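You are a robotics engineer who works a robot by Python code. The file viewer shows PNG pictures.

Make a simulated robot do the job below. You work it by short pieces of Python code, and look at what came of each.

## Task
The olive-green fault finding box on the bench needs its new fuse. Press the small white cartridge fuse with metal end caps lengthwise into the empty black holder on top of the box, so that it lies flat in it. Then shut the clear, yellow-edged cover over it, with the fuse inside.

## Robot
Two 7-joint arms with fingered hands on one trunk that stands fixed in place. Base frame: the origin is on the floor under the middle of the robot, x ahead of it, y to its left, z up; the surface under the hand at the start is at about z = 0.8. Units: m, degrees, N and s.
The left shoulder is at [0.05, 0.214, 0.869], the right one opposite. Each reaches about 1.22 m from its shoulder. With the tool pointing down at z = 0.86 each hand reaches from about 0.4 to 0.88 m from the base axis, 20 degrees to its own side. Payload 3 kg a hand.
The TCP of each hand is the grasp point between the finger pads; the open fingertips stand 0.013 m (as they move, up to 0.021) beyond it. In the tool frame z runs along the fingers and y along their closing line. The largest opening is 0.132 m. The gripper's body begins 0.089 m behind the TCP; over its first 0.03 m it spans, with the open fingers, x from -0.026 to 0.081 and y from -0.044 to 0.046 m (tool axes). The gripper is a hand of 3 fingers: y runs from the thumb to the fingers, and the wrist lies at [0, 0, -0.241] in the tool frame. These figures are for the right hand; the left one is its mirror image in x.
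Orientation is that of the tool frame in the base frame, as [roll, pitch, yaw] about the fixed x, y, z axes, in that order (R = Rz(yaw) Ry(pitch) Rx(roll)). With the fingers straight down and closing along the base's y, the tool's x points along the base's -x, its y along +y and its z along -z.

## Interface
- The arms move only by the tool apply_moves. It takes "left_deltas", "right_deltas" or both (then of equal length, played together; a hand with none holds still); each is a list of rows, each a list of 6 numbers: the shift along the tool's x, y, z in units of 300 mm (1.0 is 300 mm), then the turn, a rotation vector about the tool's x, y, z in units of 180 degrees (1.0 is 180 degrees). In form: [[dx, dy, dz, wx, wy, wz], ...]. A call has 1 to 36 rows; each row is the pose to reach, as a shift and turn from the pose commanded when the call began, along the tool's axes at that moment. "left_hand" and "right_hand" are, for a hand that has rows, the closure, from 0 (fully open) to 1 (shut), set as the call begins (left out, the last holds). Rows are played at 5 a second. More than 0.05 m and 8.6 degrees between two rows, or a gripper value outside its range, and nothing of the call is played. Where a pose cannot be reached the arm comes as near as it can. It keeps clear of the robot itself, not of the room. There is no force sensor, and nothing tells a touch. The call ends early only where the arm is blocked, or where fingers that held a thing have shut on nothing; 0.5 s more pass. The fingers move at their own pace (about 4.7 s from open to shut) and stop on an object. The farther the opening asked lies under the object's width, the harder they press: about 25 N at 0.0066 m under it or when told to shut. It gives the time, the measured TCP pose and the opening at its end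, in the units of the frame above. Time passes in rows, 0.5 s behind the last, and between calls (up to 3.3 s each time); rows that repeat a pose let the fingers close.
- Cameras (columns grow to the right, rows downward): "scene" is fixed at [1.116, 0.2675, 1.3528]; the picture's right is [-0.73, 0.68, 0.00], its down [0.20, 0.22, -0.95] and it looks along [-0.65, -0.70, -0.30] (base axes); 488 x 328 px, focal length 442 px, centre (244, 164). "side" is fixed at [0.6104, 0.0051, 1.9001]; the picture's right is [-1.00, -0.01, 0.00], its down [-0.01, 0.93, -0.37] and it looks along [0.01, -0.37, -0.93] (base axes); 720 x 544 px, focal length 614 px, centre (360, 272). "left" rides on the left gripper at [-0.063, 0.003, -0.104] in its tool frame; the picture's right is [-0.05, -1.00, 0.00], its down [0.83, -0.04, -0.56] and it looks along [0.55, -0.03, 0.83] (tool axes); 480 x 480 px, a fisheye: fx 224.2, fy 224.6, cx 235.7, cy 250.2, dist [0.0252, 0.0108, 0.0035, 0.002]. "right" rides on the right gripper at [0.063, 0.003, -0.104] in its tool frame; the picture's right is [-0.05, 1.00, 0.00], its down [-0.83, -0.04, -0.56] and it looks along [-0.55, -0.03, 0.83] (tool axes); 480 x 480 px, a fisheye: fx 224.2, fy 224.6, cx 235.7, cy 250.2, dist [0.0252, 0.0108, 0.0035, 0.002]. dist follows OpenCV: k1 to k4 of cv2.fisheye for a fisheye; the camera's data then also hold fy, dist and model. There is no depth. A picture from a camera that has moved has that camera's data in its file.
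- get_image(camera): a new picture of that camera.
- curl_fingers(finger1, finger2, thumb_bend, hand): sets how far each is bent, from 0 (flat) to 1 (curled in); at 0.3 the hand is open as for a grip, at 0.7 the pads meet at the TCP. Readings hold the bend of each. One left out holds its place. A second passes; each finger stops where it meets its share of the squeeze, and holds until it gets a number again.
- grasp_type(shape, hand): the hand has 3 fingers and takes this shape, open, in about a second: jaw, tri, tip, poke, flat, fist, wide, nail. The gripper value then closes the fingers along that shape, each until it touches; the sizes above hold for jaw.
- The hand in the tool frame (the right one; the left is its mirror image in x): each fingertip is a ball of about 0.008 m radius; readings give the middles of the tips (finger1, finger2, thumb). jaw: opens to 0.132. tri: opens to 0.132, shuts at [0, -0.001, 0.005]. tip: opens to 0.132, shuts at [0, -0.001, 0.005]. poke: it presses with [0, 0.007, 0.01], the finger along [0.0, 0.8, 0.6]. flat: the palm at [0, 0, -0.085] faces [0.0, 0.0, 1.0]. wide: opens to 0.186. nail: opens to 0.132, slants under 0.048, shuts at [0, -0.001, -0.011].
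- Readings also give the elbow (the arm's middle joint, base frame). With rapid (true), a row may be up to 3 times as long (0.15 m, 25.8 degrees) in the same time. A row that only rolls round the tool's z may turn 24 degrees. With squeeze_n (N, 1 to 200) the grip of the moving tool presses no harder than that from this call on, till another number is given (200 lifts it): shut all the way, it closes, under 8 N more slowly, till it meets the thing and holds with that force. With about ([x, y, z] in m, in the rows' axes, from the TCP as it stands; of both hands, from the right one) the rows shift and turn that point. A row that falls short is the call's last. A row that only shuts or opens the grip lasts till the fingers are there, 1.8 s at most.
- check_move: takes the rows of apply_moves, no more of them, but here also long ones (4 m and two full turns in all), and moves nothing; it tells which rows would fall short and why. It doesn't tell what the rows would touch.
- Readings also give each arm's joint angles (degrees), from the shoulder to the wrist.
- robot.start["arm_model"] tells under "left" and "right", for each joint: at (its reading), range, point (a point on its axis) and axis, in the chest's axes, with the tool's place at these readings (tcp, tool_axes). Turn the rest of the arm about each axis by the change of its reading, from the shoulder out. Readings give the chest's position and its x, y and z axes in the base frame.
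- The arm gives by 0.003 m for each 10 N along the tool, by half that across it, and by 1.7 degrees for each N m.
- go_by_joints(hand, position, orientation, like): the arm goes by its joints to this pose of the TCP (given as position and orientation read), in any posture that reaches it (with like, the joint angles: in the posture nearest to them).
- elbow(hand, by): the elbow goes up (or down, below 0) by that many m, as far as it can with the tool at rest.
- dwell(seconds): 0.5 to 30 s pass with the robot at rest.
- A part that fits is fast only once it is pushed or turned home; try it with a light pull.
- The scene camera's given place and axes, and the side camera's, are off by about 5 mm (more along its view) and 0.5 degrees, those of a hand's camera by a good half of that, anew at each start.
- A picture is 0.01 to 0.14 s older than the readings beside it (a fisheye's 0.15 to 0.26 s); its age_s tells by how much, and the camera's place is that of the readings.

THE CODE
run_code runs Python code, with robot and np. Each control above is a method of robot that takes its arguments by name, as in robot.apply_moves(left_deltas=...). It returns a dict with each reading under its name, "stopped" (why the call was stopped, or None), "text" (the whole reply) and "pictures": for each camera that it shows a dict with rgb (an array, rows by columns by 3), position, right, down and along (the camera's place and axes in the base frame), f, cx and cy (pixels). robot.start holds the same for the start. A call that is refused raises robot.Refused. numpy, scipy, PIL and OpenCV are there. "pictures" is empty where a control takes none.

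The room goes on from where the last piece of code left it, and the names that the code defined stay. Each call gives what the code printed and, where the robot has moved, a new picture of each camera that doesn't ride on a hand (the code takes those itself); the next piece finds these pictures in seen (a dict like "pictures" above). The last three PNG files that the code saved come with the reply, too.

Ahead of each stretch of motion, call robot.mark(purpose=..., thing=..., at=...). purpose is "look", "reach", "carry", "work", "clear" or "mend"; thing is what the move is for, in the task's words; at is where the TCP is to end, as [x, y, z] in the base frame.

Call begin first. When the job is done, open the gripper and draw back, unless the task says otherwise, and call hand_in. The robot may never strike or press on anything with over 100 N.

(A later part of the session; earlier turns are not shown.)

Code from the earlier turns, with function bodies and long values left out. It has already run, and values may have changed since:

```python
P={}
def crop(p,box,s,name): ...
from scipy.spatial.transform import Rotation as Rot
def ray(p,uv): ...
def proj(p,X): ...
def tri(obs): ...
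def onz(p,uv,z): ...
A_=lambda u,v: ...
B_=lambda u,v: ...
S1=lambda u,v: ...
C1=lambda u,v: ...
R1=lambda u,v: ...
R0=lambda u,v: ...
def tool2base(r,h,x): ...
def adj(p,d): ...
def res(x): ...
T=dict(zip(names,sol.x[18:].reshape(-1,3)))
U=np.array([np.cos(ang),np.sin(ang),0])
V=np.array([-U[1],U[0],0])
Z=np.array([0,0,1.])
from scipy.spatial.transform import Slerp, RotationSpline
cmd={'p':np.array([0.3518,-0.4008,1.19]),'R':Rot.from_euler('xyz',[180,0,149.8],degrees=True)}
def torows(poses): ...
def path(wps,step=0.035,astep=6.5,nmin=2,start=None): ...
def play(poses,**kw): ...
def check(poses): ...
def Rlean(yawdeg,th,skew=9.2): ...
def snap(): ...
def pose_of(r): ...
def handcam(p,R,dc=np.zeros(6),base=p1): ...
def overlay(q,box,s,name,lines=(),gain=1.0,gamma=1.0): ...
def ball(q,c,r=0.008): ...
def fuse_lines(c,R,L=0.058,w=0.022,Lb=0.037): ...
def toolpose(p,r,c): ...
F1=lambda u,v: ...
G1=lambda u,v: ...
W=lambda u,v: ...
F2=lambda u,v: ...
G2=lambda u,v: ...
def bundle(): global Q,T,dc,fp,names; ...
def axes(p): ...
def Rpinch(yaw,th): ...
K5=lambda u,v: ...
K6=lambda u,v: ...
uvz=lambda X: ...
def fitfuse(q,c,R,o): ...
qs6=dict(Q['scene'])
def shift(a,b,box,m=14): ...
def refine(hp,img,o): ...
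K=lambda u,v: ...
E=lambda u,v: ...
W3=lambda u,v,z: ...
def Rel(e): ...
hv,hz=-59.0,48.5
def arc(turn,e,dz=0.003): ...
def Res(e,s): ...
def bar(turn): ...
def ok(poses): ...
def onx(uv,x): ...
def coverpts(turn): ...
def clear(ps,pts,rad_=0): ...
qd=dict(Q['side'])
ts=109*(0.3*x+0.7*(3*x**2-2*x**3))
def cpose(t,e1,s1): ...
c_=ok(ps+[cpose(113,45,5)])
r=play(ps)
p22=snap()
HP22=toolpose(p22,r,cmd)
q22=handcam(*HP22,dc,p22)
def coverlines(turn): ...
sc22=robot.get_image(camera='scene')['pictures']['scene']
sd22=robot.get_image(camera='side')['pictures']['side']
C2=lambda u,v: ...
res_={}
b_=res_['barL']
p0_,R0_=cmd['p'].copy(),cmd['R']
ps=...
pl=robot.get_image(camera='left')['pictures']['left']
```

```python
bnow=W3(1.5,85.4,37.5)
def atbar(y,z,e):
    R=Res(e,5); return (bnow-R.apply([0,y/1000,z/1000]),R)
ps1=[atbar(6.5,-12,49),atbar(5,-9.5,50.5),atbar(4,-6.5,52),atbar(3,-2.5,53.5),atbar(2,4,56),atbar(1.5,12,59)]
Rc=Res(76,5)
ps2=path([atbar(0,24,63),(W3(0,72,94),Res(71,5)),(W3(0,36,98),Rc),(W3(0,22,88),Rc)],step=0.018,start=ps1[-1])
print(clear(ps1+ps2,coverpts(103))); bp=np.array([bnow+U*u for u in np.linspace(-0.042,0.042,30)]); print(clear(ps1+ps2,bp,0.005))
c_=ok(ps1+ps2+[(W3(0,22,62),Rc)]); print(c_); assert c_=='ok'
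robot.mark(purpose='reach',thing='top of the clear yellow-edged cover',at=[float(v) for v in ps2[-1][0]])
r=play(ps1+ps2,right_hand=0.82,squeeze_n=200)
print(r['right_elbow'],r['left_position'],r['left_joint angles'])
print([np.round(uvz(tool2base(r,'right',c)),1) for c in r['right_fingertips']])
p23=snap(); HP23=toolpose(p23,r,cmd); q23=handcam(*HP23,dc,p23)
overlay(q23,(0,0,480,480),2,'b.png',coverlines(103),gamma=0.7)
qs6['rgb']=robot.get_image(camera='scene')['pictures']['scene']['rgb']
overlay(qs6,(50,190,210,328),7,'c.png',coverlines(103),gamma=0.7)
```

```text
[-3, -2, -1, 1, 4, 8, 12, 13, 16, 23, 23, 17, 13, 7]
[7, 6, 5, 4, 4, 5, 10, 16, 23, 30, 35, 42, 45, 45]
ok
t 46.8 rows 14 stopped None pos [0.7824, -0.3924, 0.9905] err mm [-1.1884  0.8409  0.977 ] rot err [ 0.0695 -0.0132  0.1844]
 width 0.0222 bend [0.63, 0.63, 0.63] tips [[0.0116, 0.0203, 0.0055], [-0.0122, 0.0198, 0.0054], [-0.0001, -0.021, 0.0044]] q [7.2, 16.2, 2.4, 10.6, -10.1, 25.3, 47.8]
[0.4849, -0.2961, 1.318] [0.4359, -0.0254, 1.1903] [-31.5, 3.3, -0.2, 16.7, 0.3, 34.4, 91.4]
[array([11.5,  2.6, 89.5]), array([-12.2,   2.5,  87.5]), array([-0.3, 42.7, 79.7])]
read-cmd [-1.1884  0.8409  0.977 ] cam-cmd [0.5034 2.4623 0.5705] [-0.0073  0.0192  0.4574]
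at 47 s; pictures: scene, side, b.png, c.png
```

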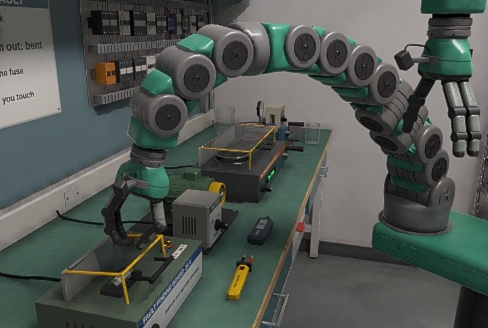

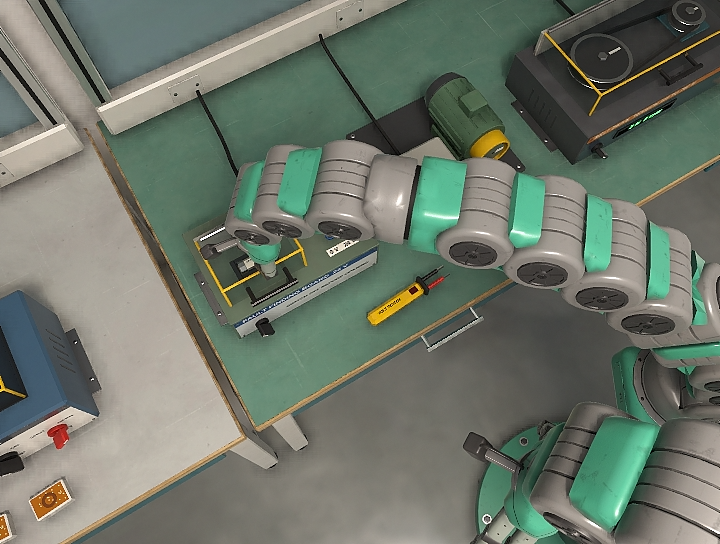

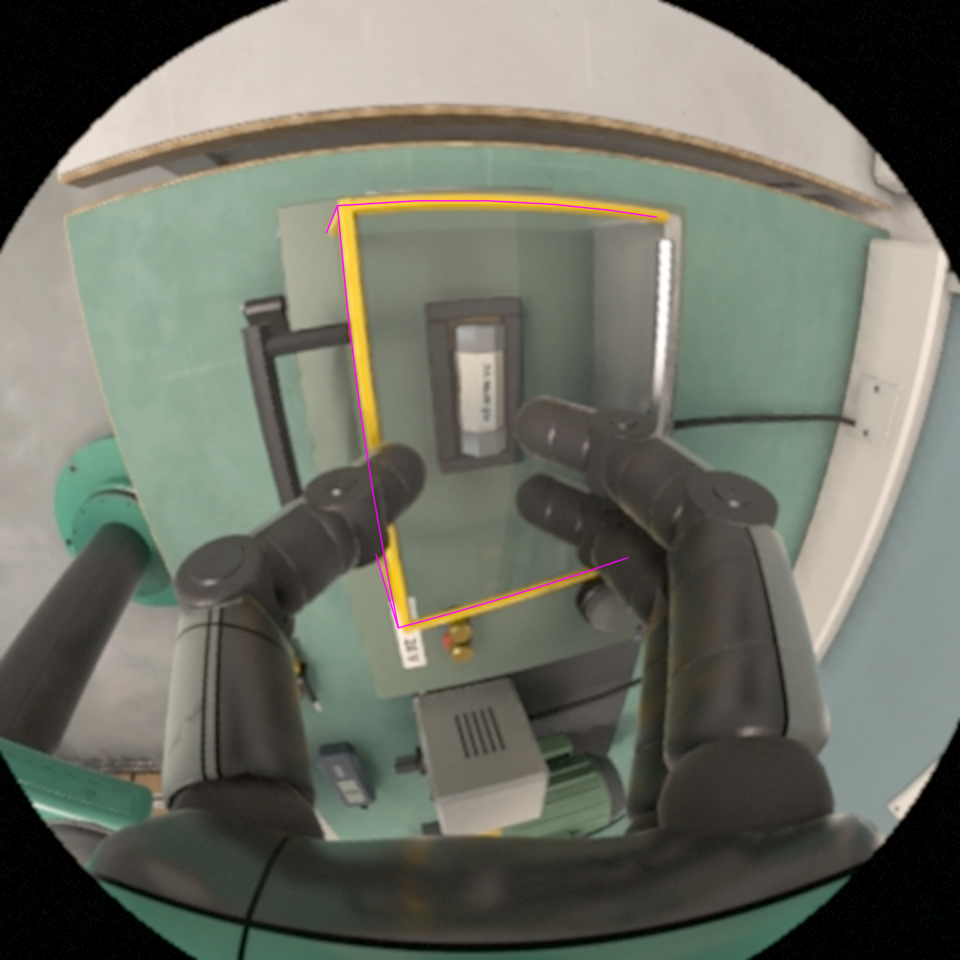

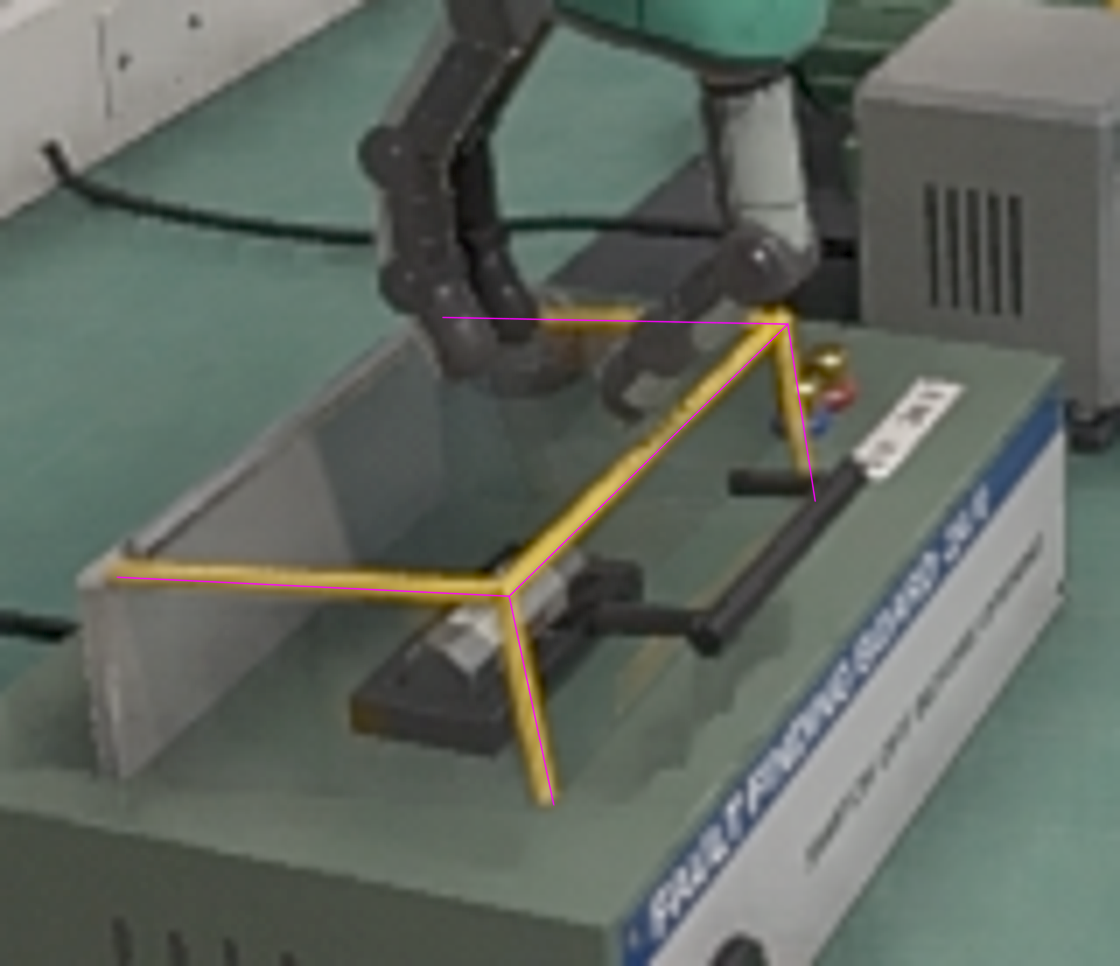

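```python
robot.mark(purpose='work',thing='press the clear yellow-edged cover shut',at=[float(v) for v in W3(0,21,67)])
r=play([(W3(0,21,z),Rc) for z in [82,76,71,67,64.5,63]])
print([np.round(uvz(tool2base(r,'right',c)),1) for c in r['right_fingertips']])
p24=snap(); HP24=toolpose(p24,r,cmd); q24=handcam(*pose_of(r),dc,p24)
overlay(q24,(0,0,480,480),2,'b.png',coverlines(110),gamma=0.7)
sc24=robot.get_image(camera='scene')['pictures']['scene']; qs6['rgb']=sc24['rgb']
overlay(qs6,(50,190,210,328),7,'c.png',coverlines(110),gamma=0.7)
```

```text
t 48.5 rows 6 stopped None pos [0.7828, -0.3929, 0.969] err mm [-1.3125  1.1925  4.477 ] rot err [0.1532 0.0409 0.1929]
 width 0.024 bend [0.63, 0.63, 0.63] tips [[0.0116, 0.0203, 0.0055], [-0.0122, 0.0198, 0.0054], [0.0002, -0.0208, 0.0028]] q [7.3, 16.3, 2.5, 11.4, -10.2, 24.1, 48.2]
[array([11.6,  2. , 68. ]), array([-12.1,   1.9,  66. ]), array([-0.1, 42.2, 59.8])]
read-cmd [-1.3125  1.1925  4.477 ] cam-cmd [-0.6371  1.7159  3.2157] [0.1794 0.0716 0.2693]
at 48 s; pictures: scene, side, b.png, c.png
```

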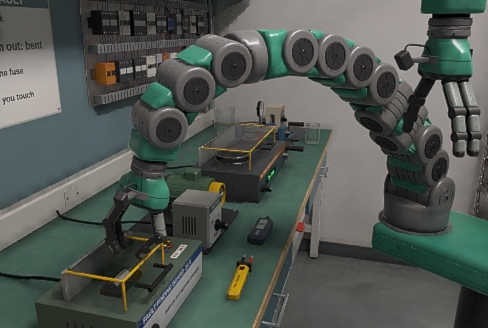

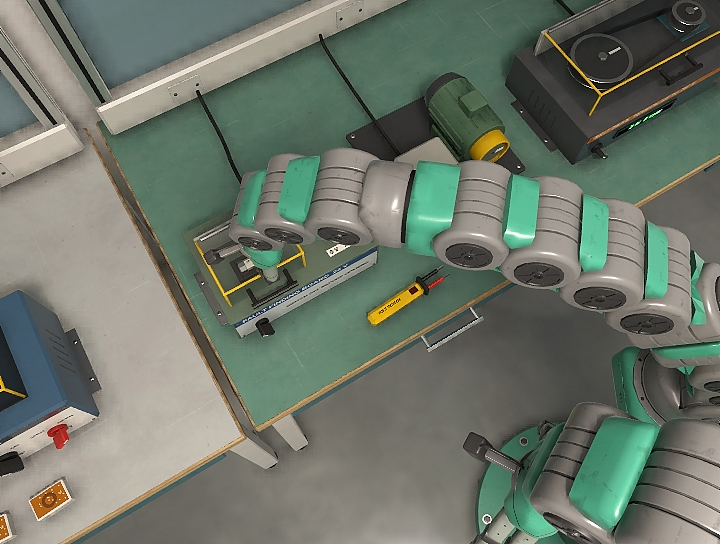

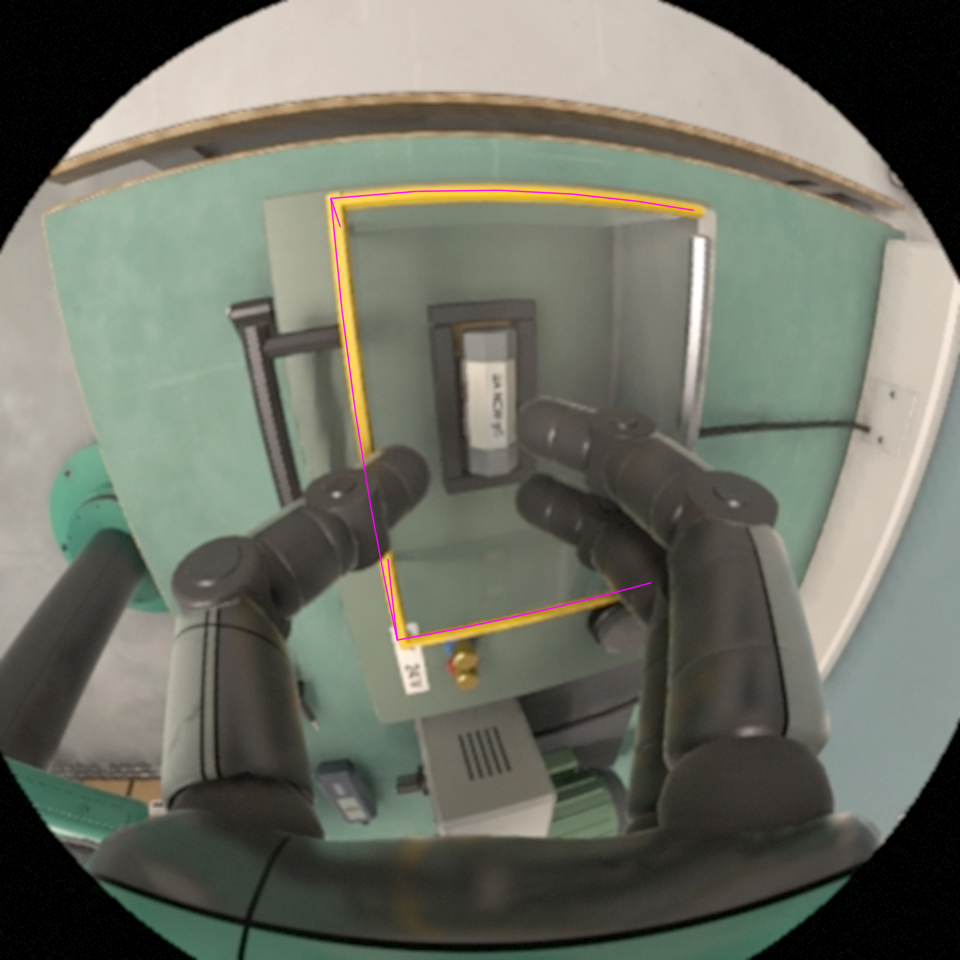

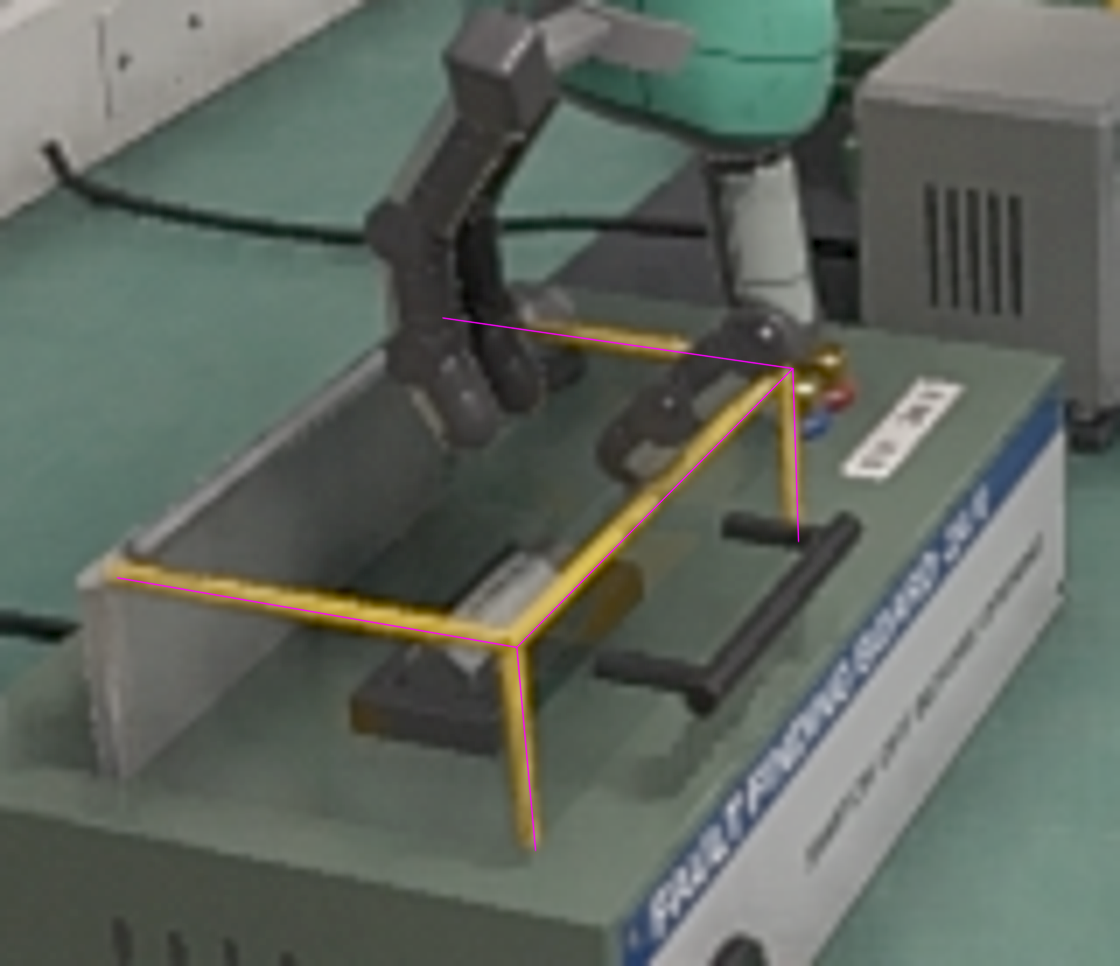

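```python
end=W3(-90,70,210)
ps=path([(W3(-3,24,105),Rc),(end,Res(82,5))],step=0.02); c_=ok(ps); print(c_); assert c_=='ok'
robot.mark(purpose='clear',thing='clear yellow-edged cover',at=[float(v) for v in end])
r=play(ps,right_hand=0.0)
sc25=robot.get_image(camera='scene')['pictures']['scene']; qs6['rgb']=sc25['rgb']
overlay(qs6,(50,190,280,328),6,'c.png',coverlines(110),gamma=0.7)
print('cover corner shift',shift(sc24,sc25,(118,300,132,314),3),'handle',shift(sc24,sc25,(145,268,168,294),3))
sd=robot.get_image(camera='side')['pictures']['side']; crop(sd,(150,130,550,360),3,'a.png')
for k,b in {'motor knob':(432,198,458,222),'box knob':(252,315,278,340),'tester':(364,262,452,328),'tacho':(470,208,548,260),'box':(290,170,380,260)}.items(): print(k,shift(P['side'],sd,b,4))
p25=snap(); crop(p25,(100,40,400,300),3,'b.png')
```

```text
ok
t 52.2 rows 13 stopped None pos [0.6824, -0.3995, 1.1115] err mm [ 0.6176  0.0301 -0.023 ] rot err [-0.002   0.0593  0.0975]
 width 0.1313 bend [0.3, 0.3, 0.3] tips [[0.0117, 0.0742, 0.0047], [-0.0121, 0.0736, 0.005], [0.0002, -0.0747, 0.0049]] q [8.1, 11.5, 4.5, 11.0, -9.4, 30.6, 43.1]
cover corner shift (array([0., 0.]), 1.0) handle (array([0., 0.]), 1.0)
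motor knob (array([0., 0.]), 1.0)
box knob (array([0., 0.]), 1.0)
tester (array([0., 0.]), 1.0)
tacho (array([0., 0.]), 0.65)
box (array([0., 0.]), 0.42)
at 52 s; pictures: scene, side, c.png, a.png, b.png
```

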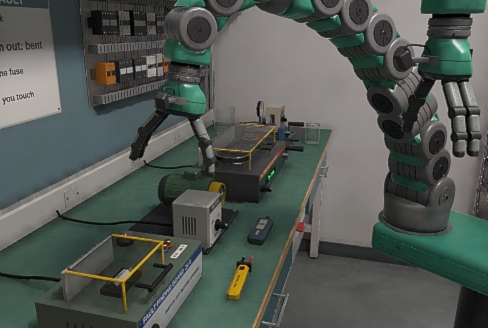

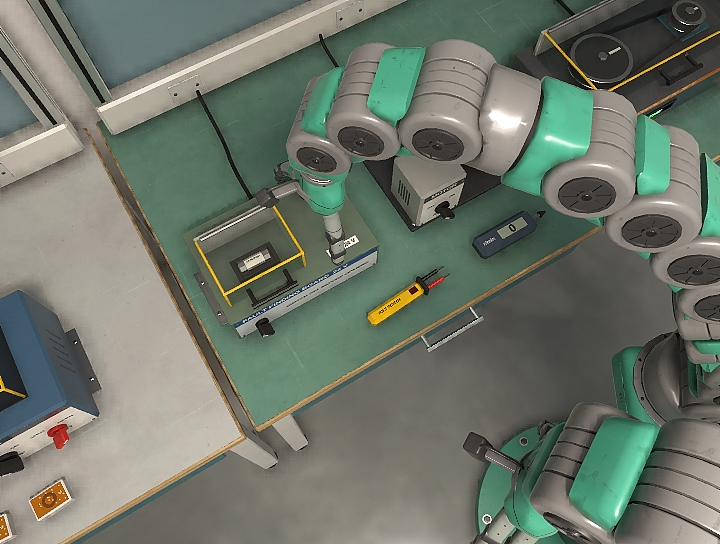

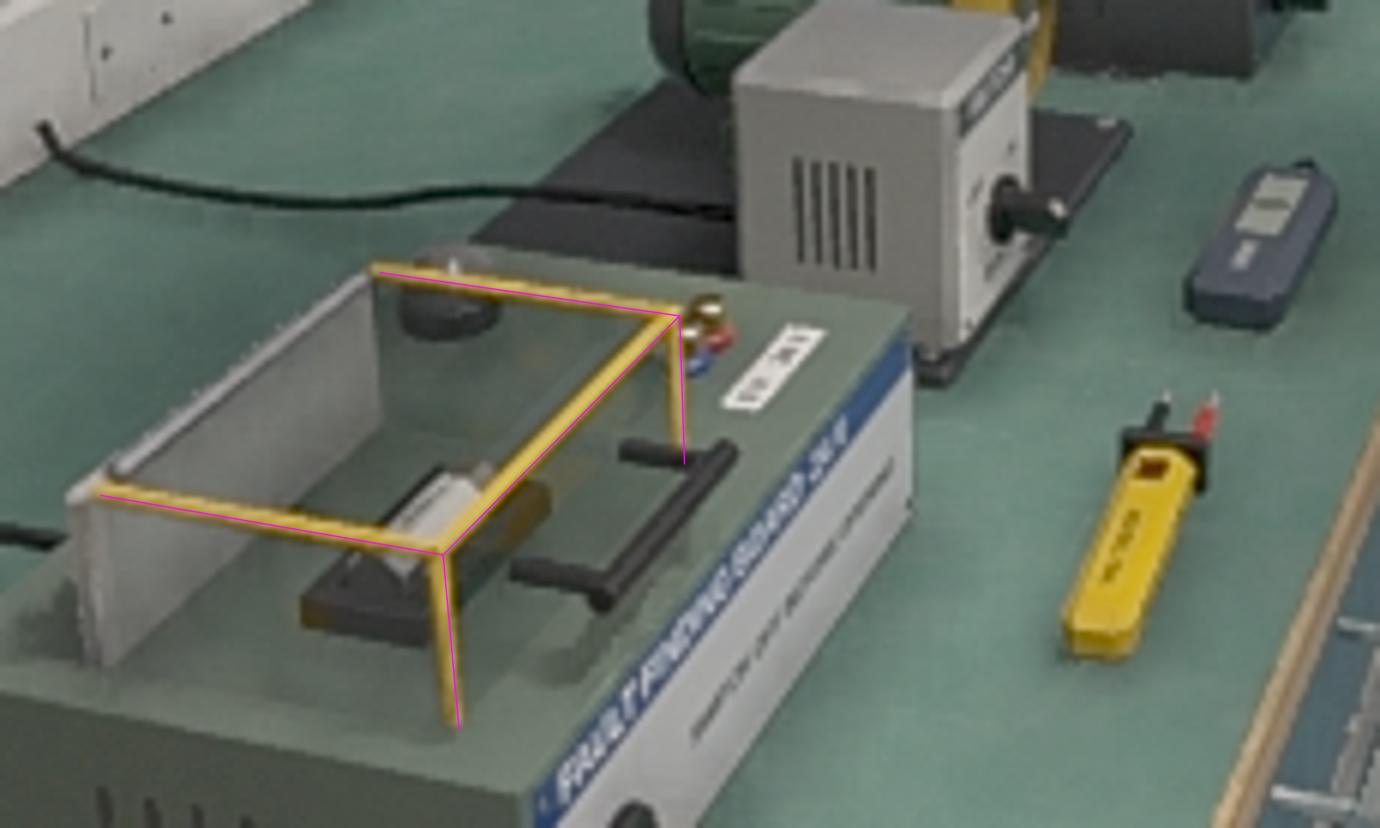

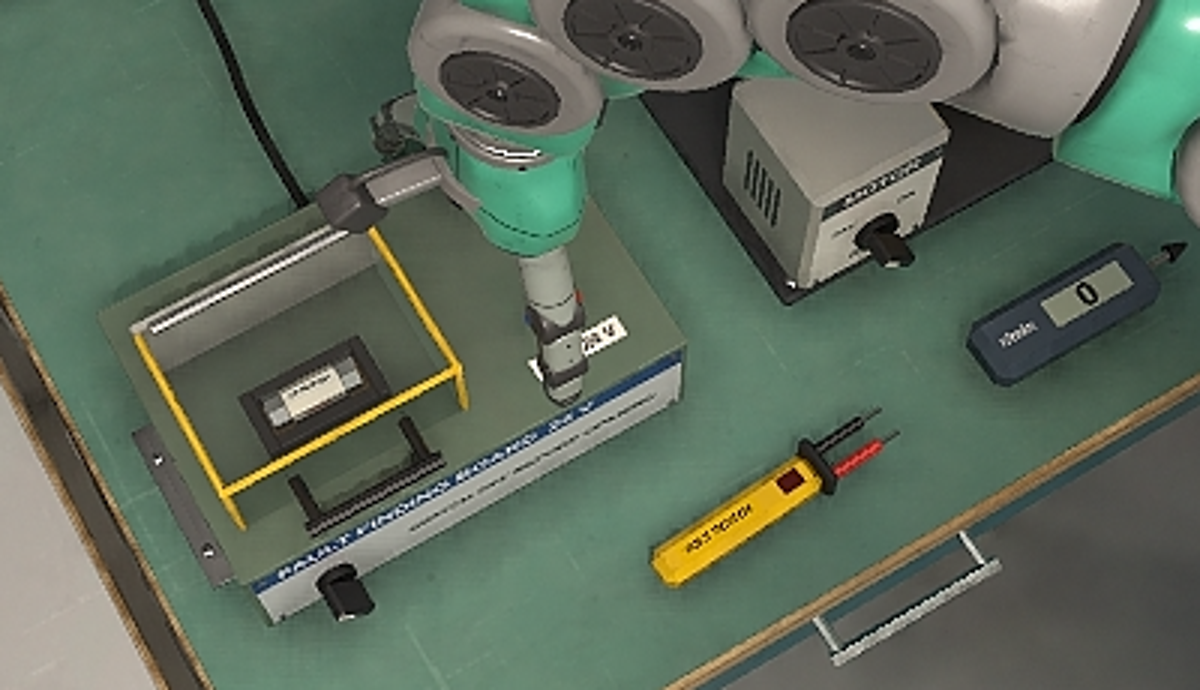

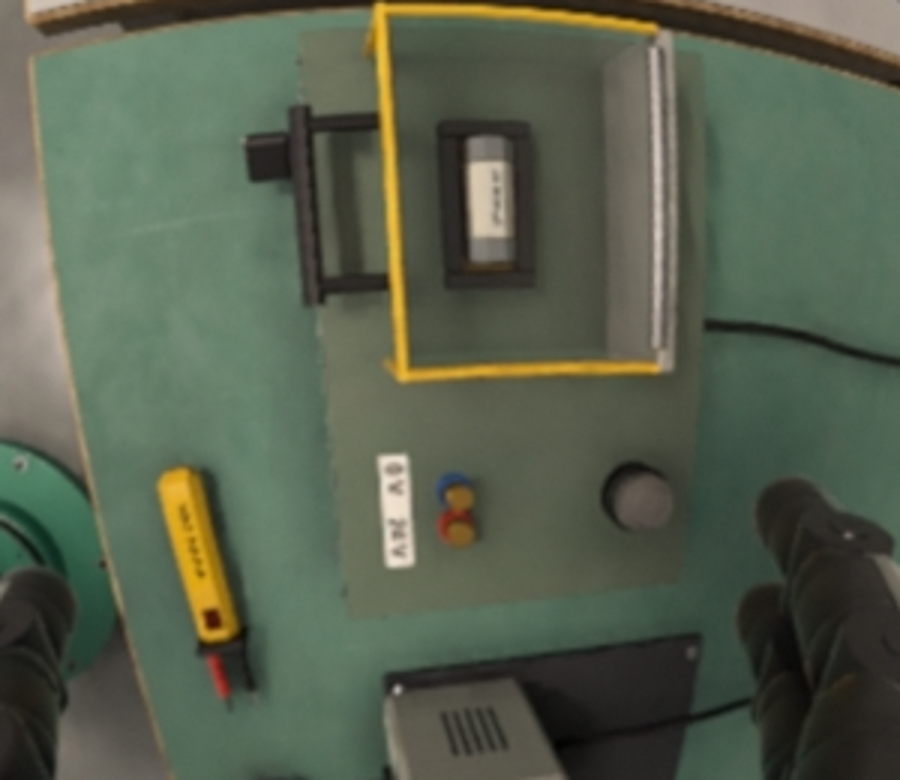

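Request:
hand_in()

```text
Handed in.
```

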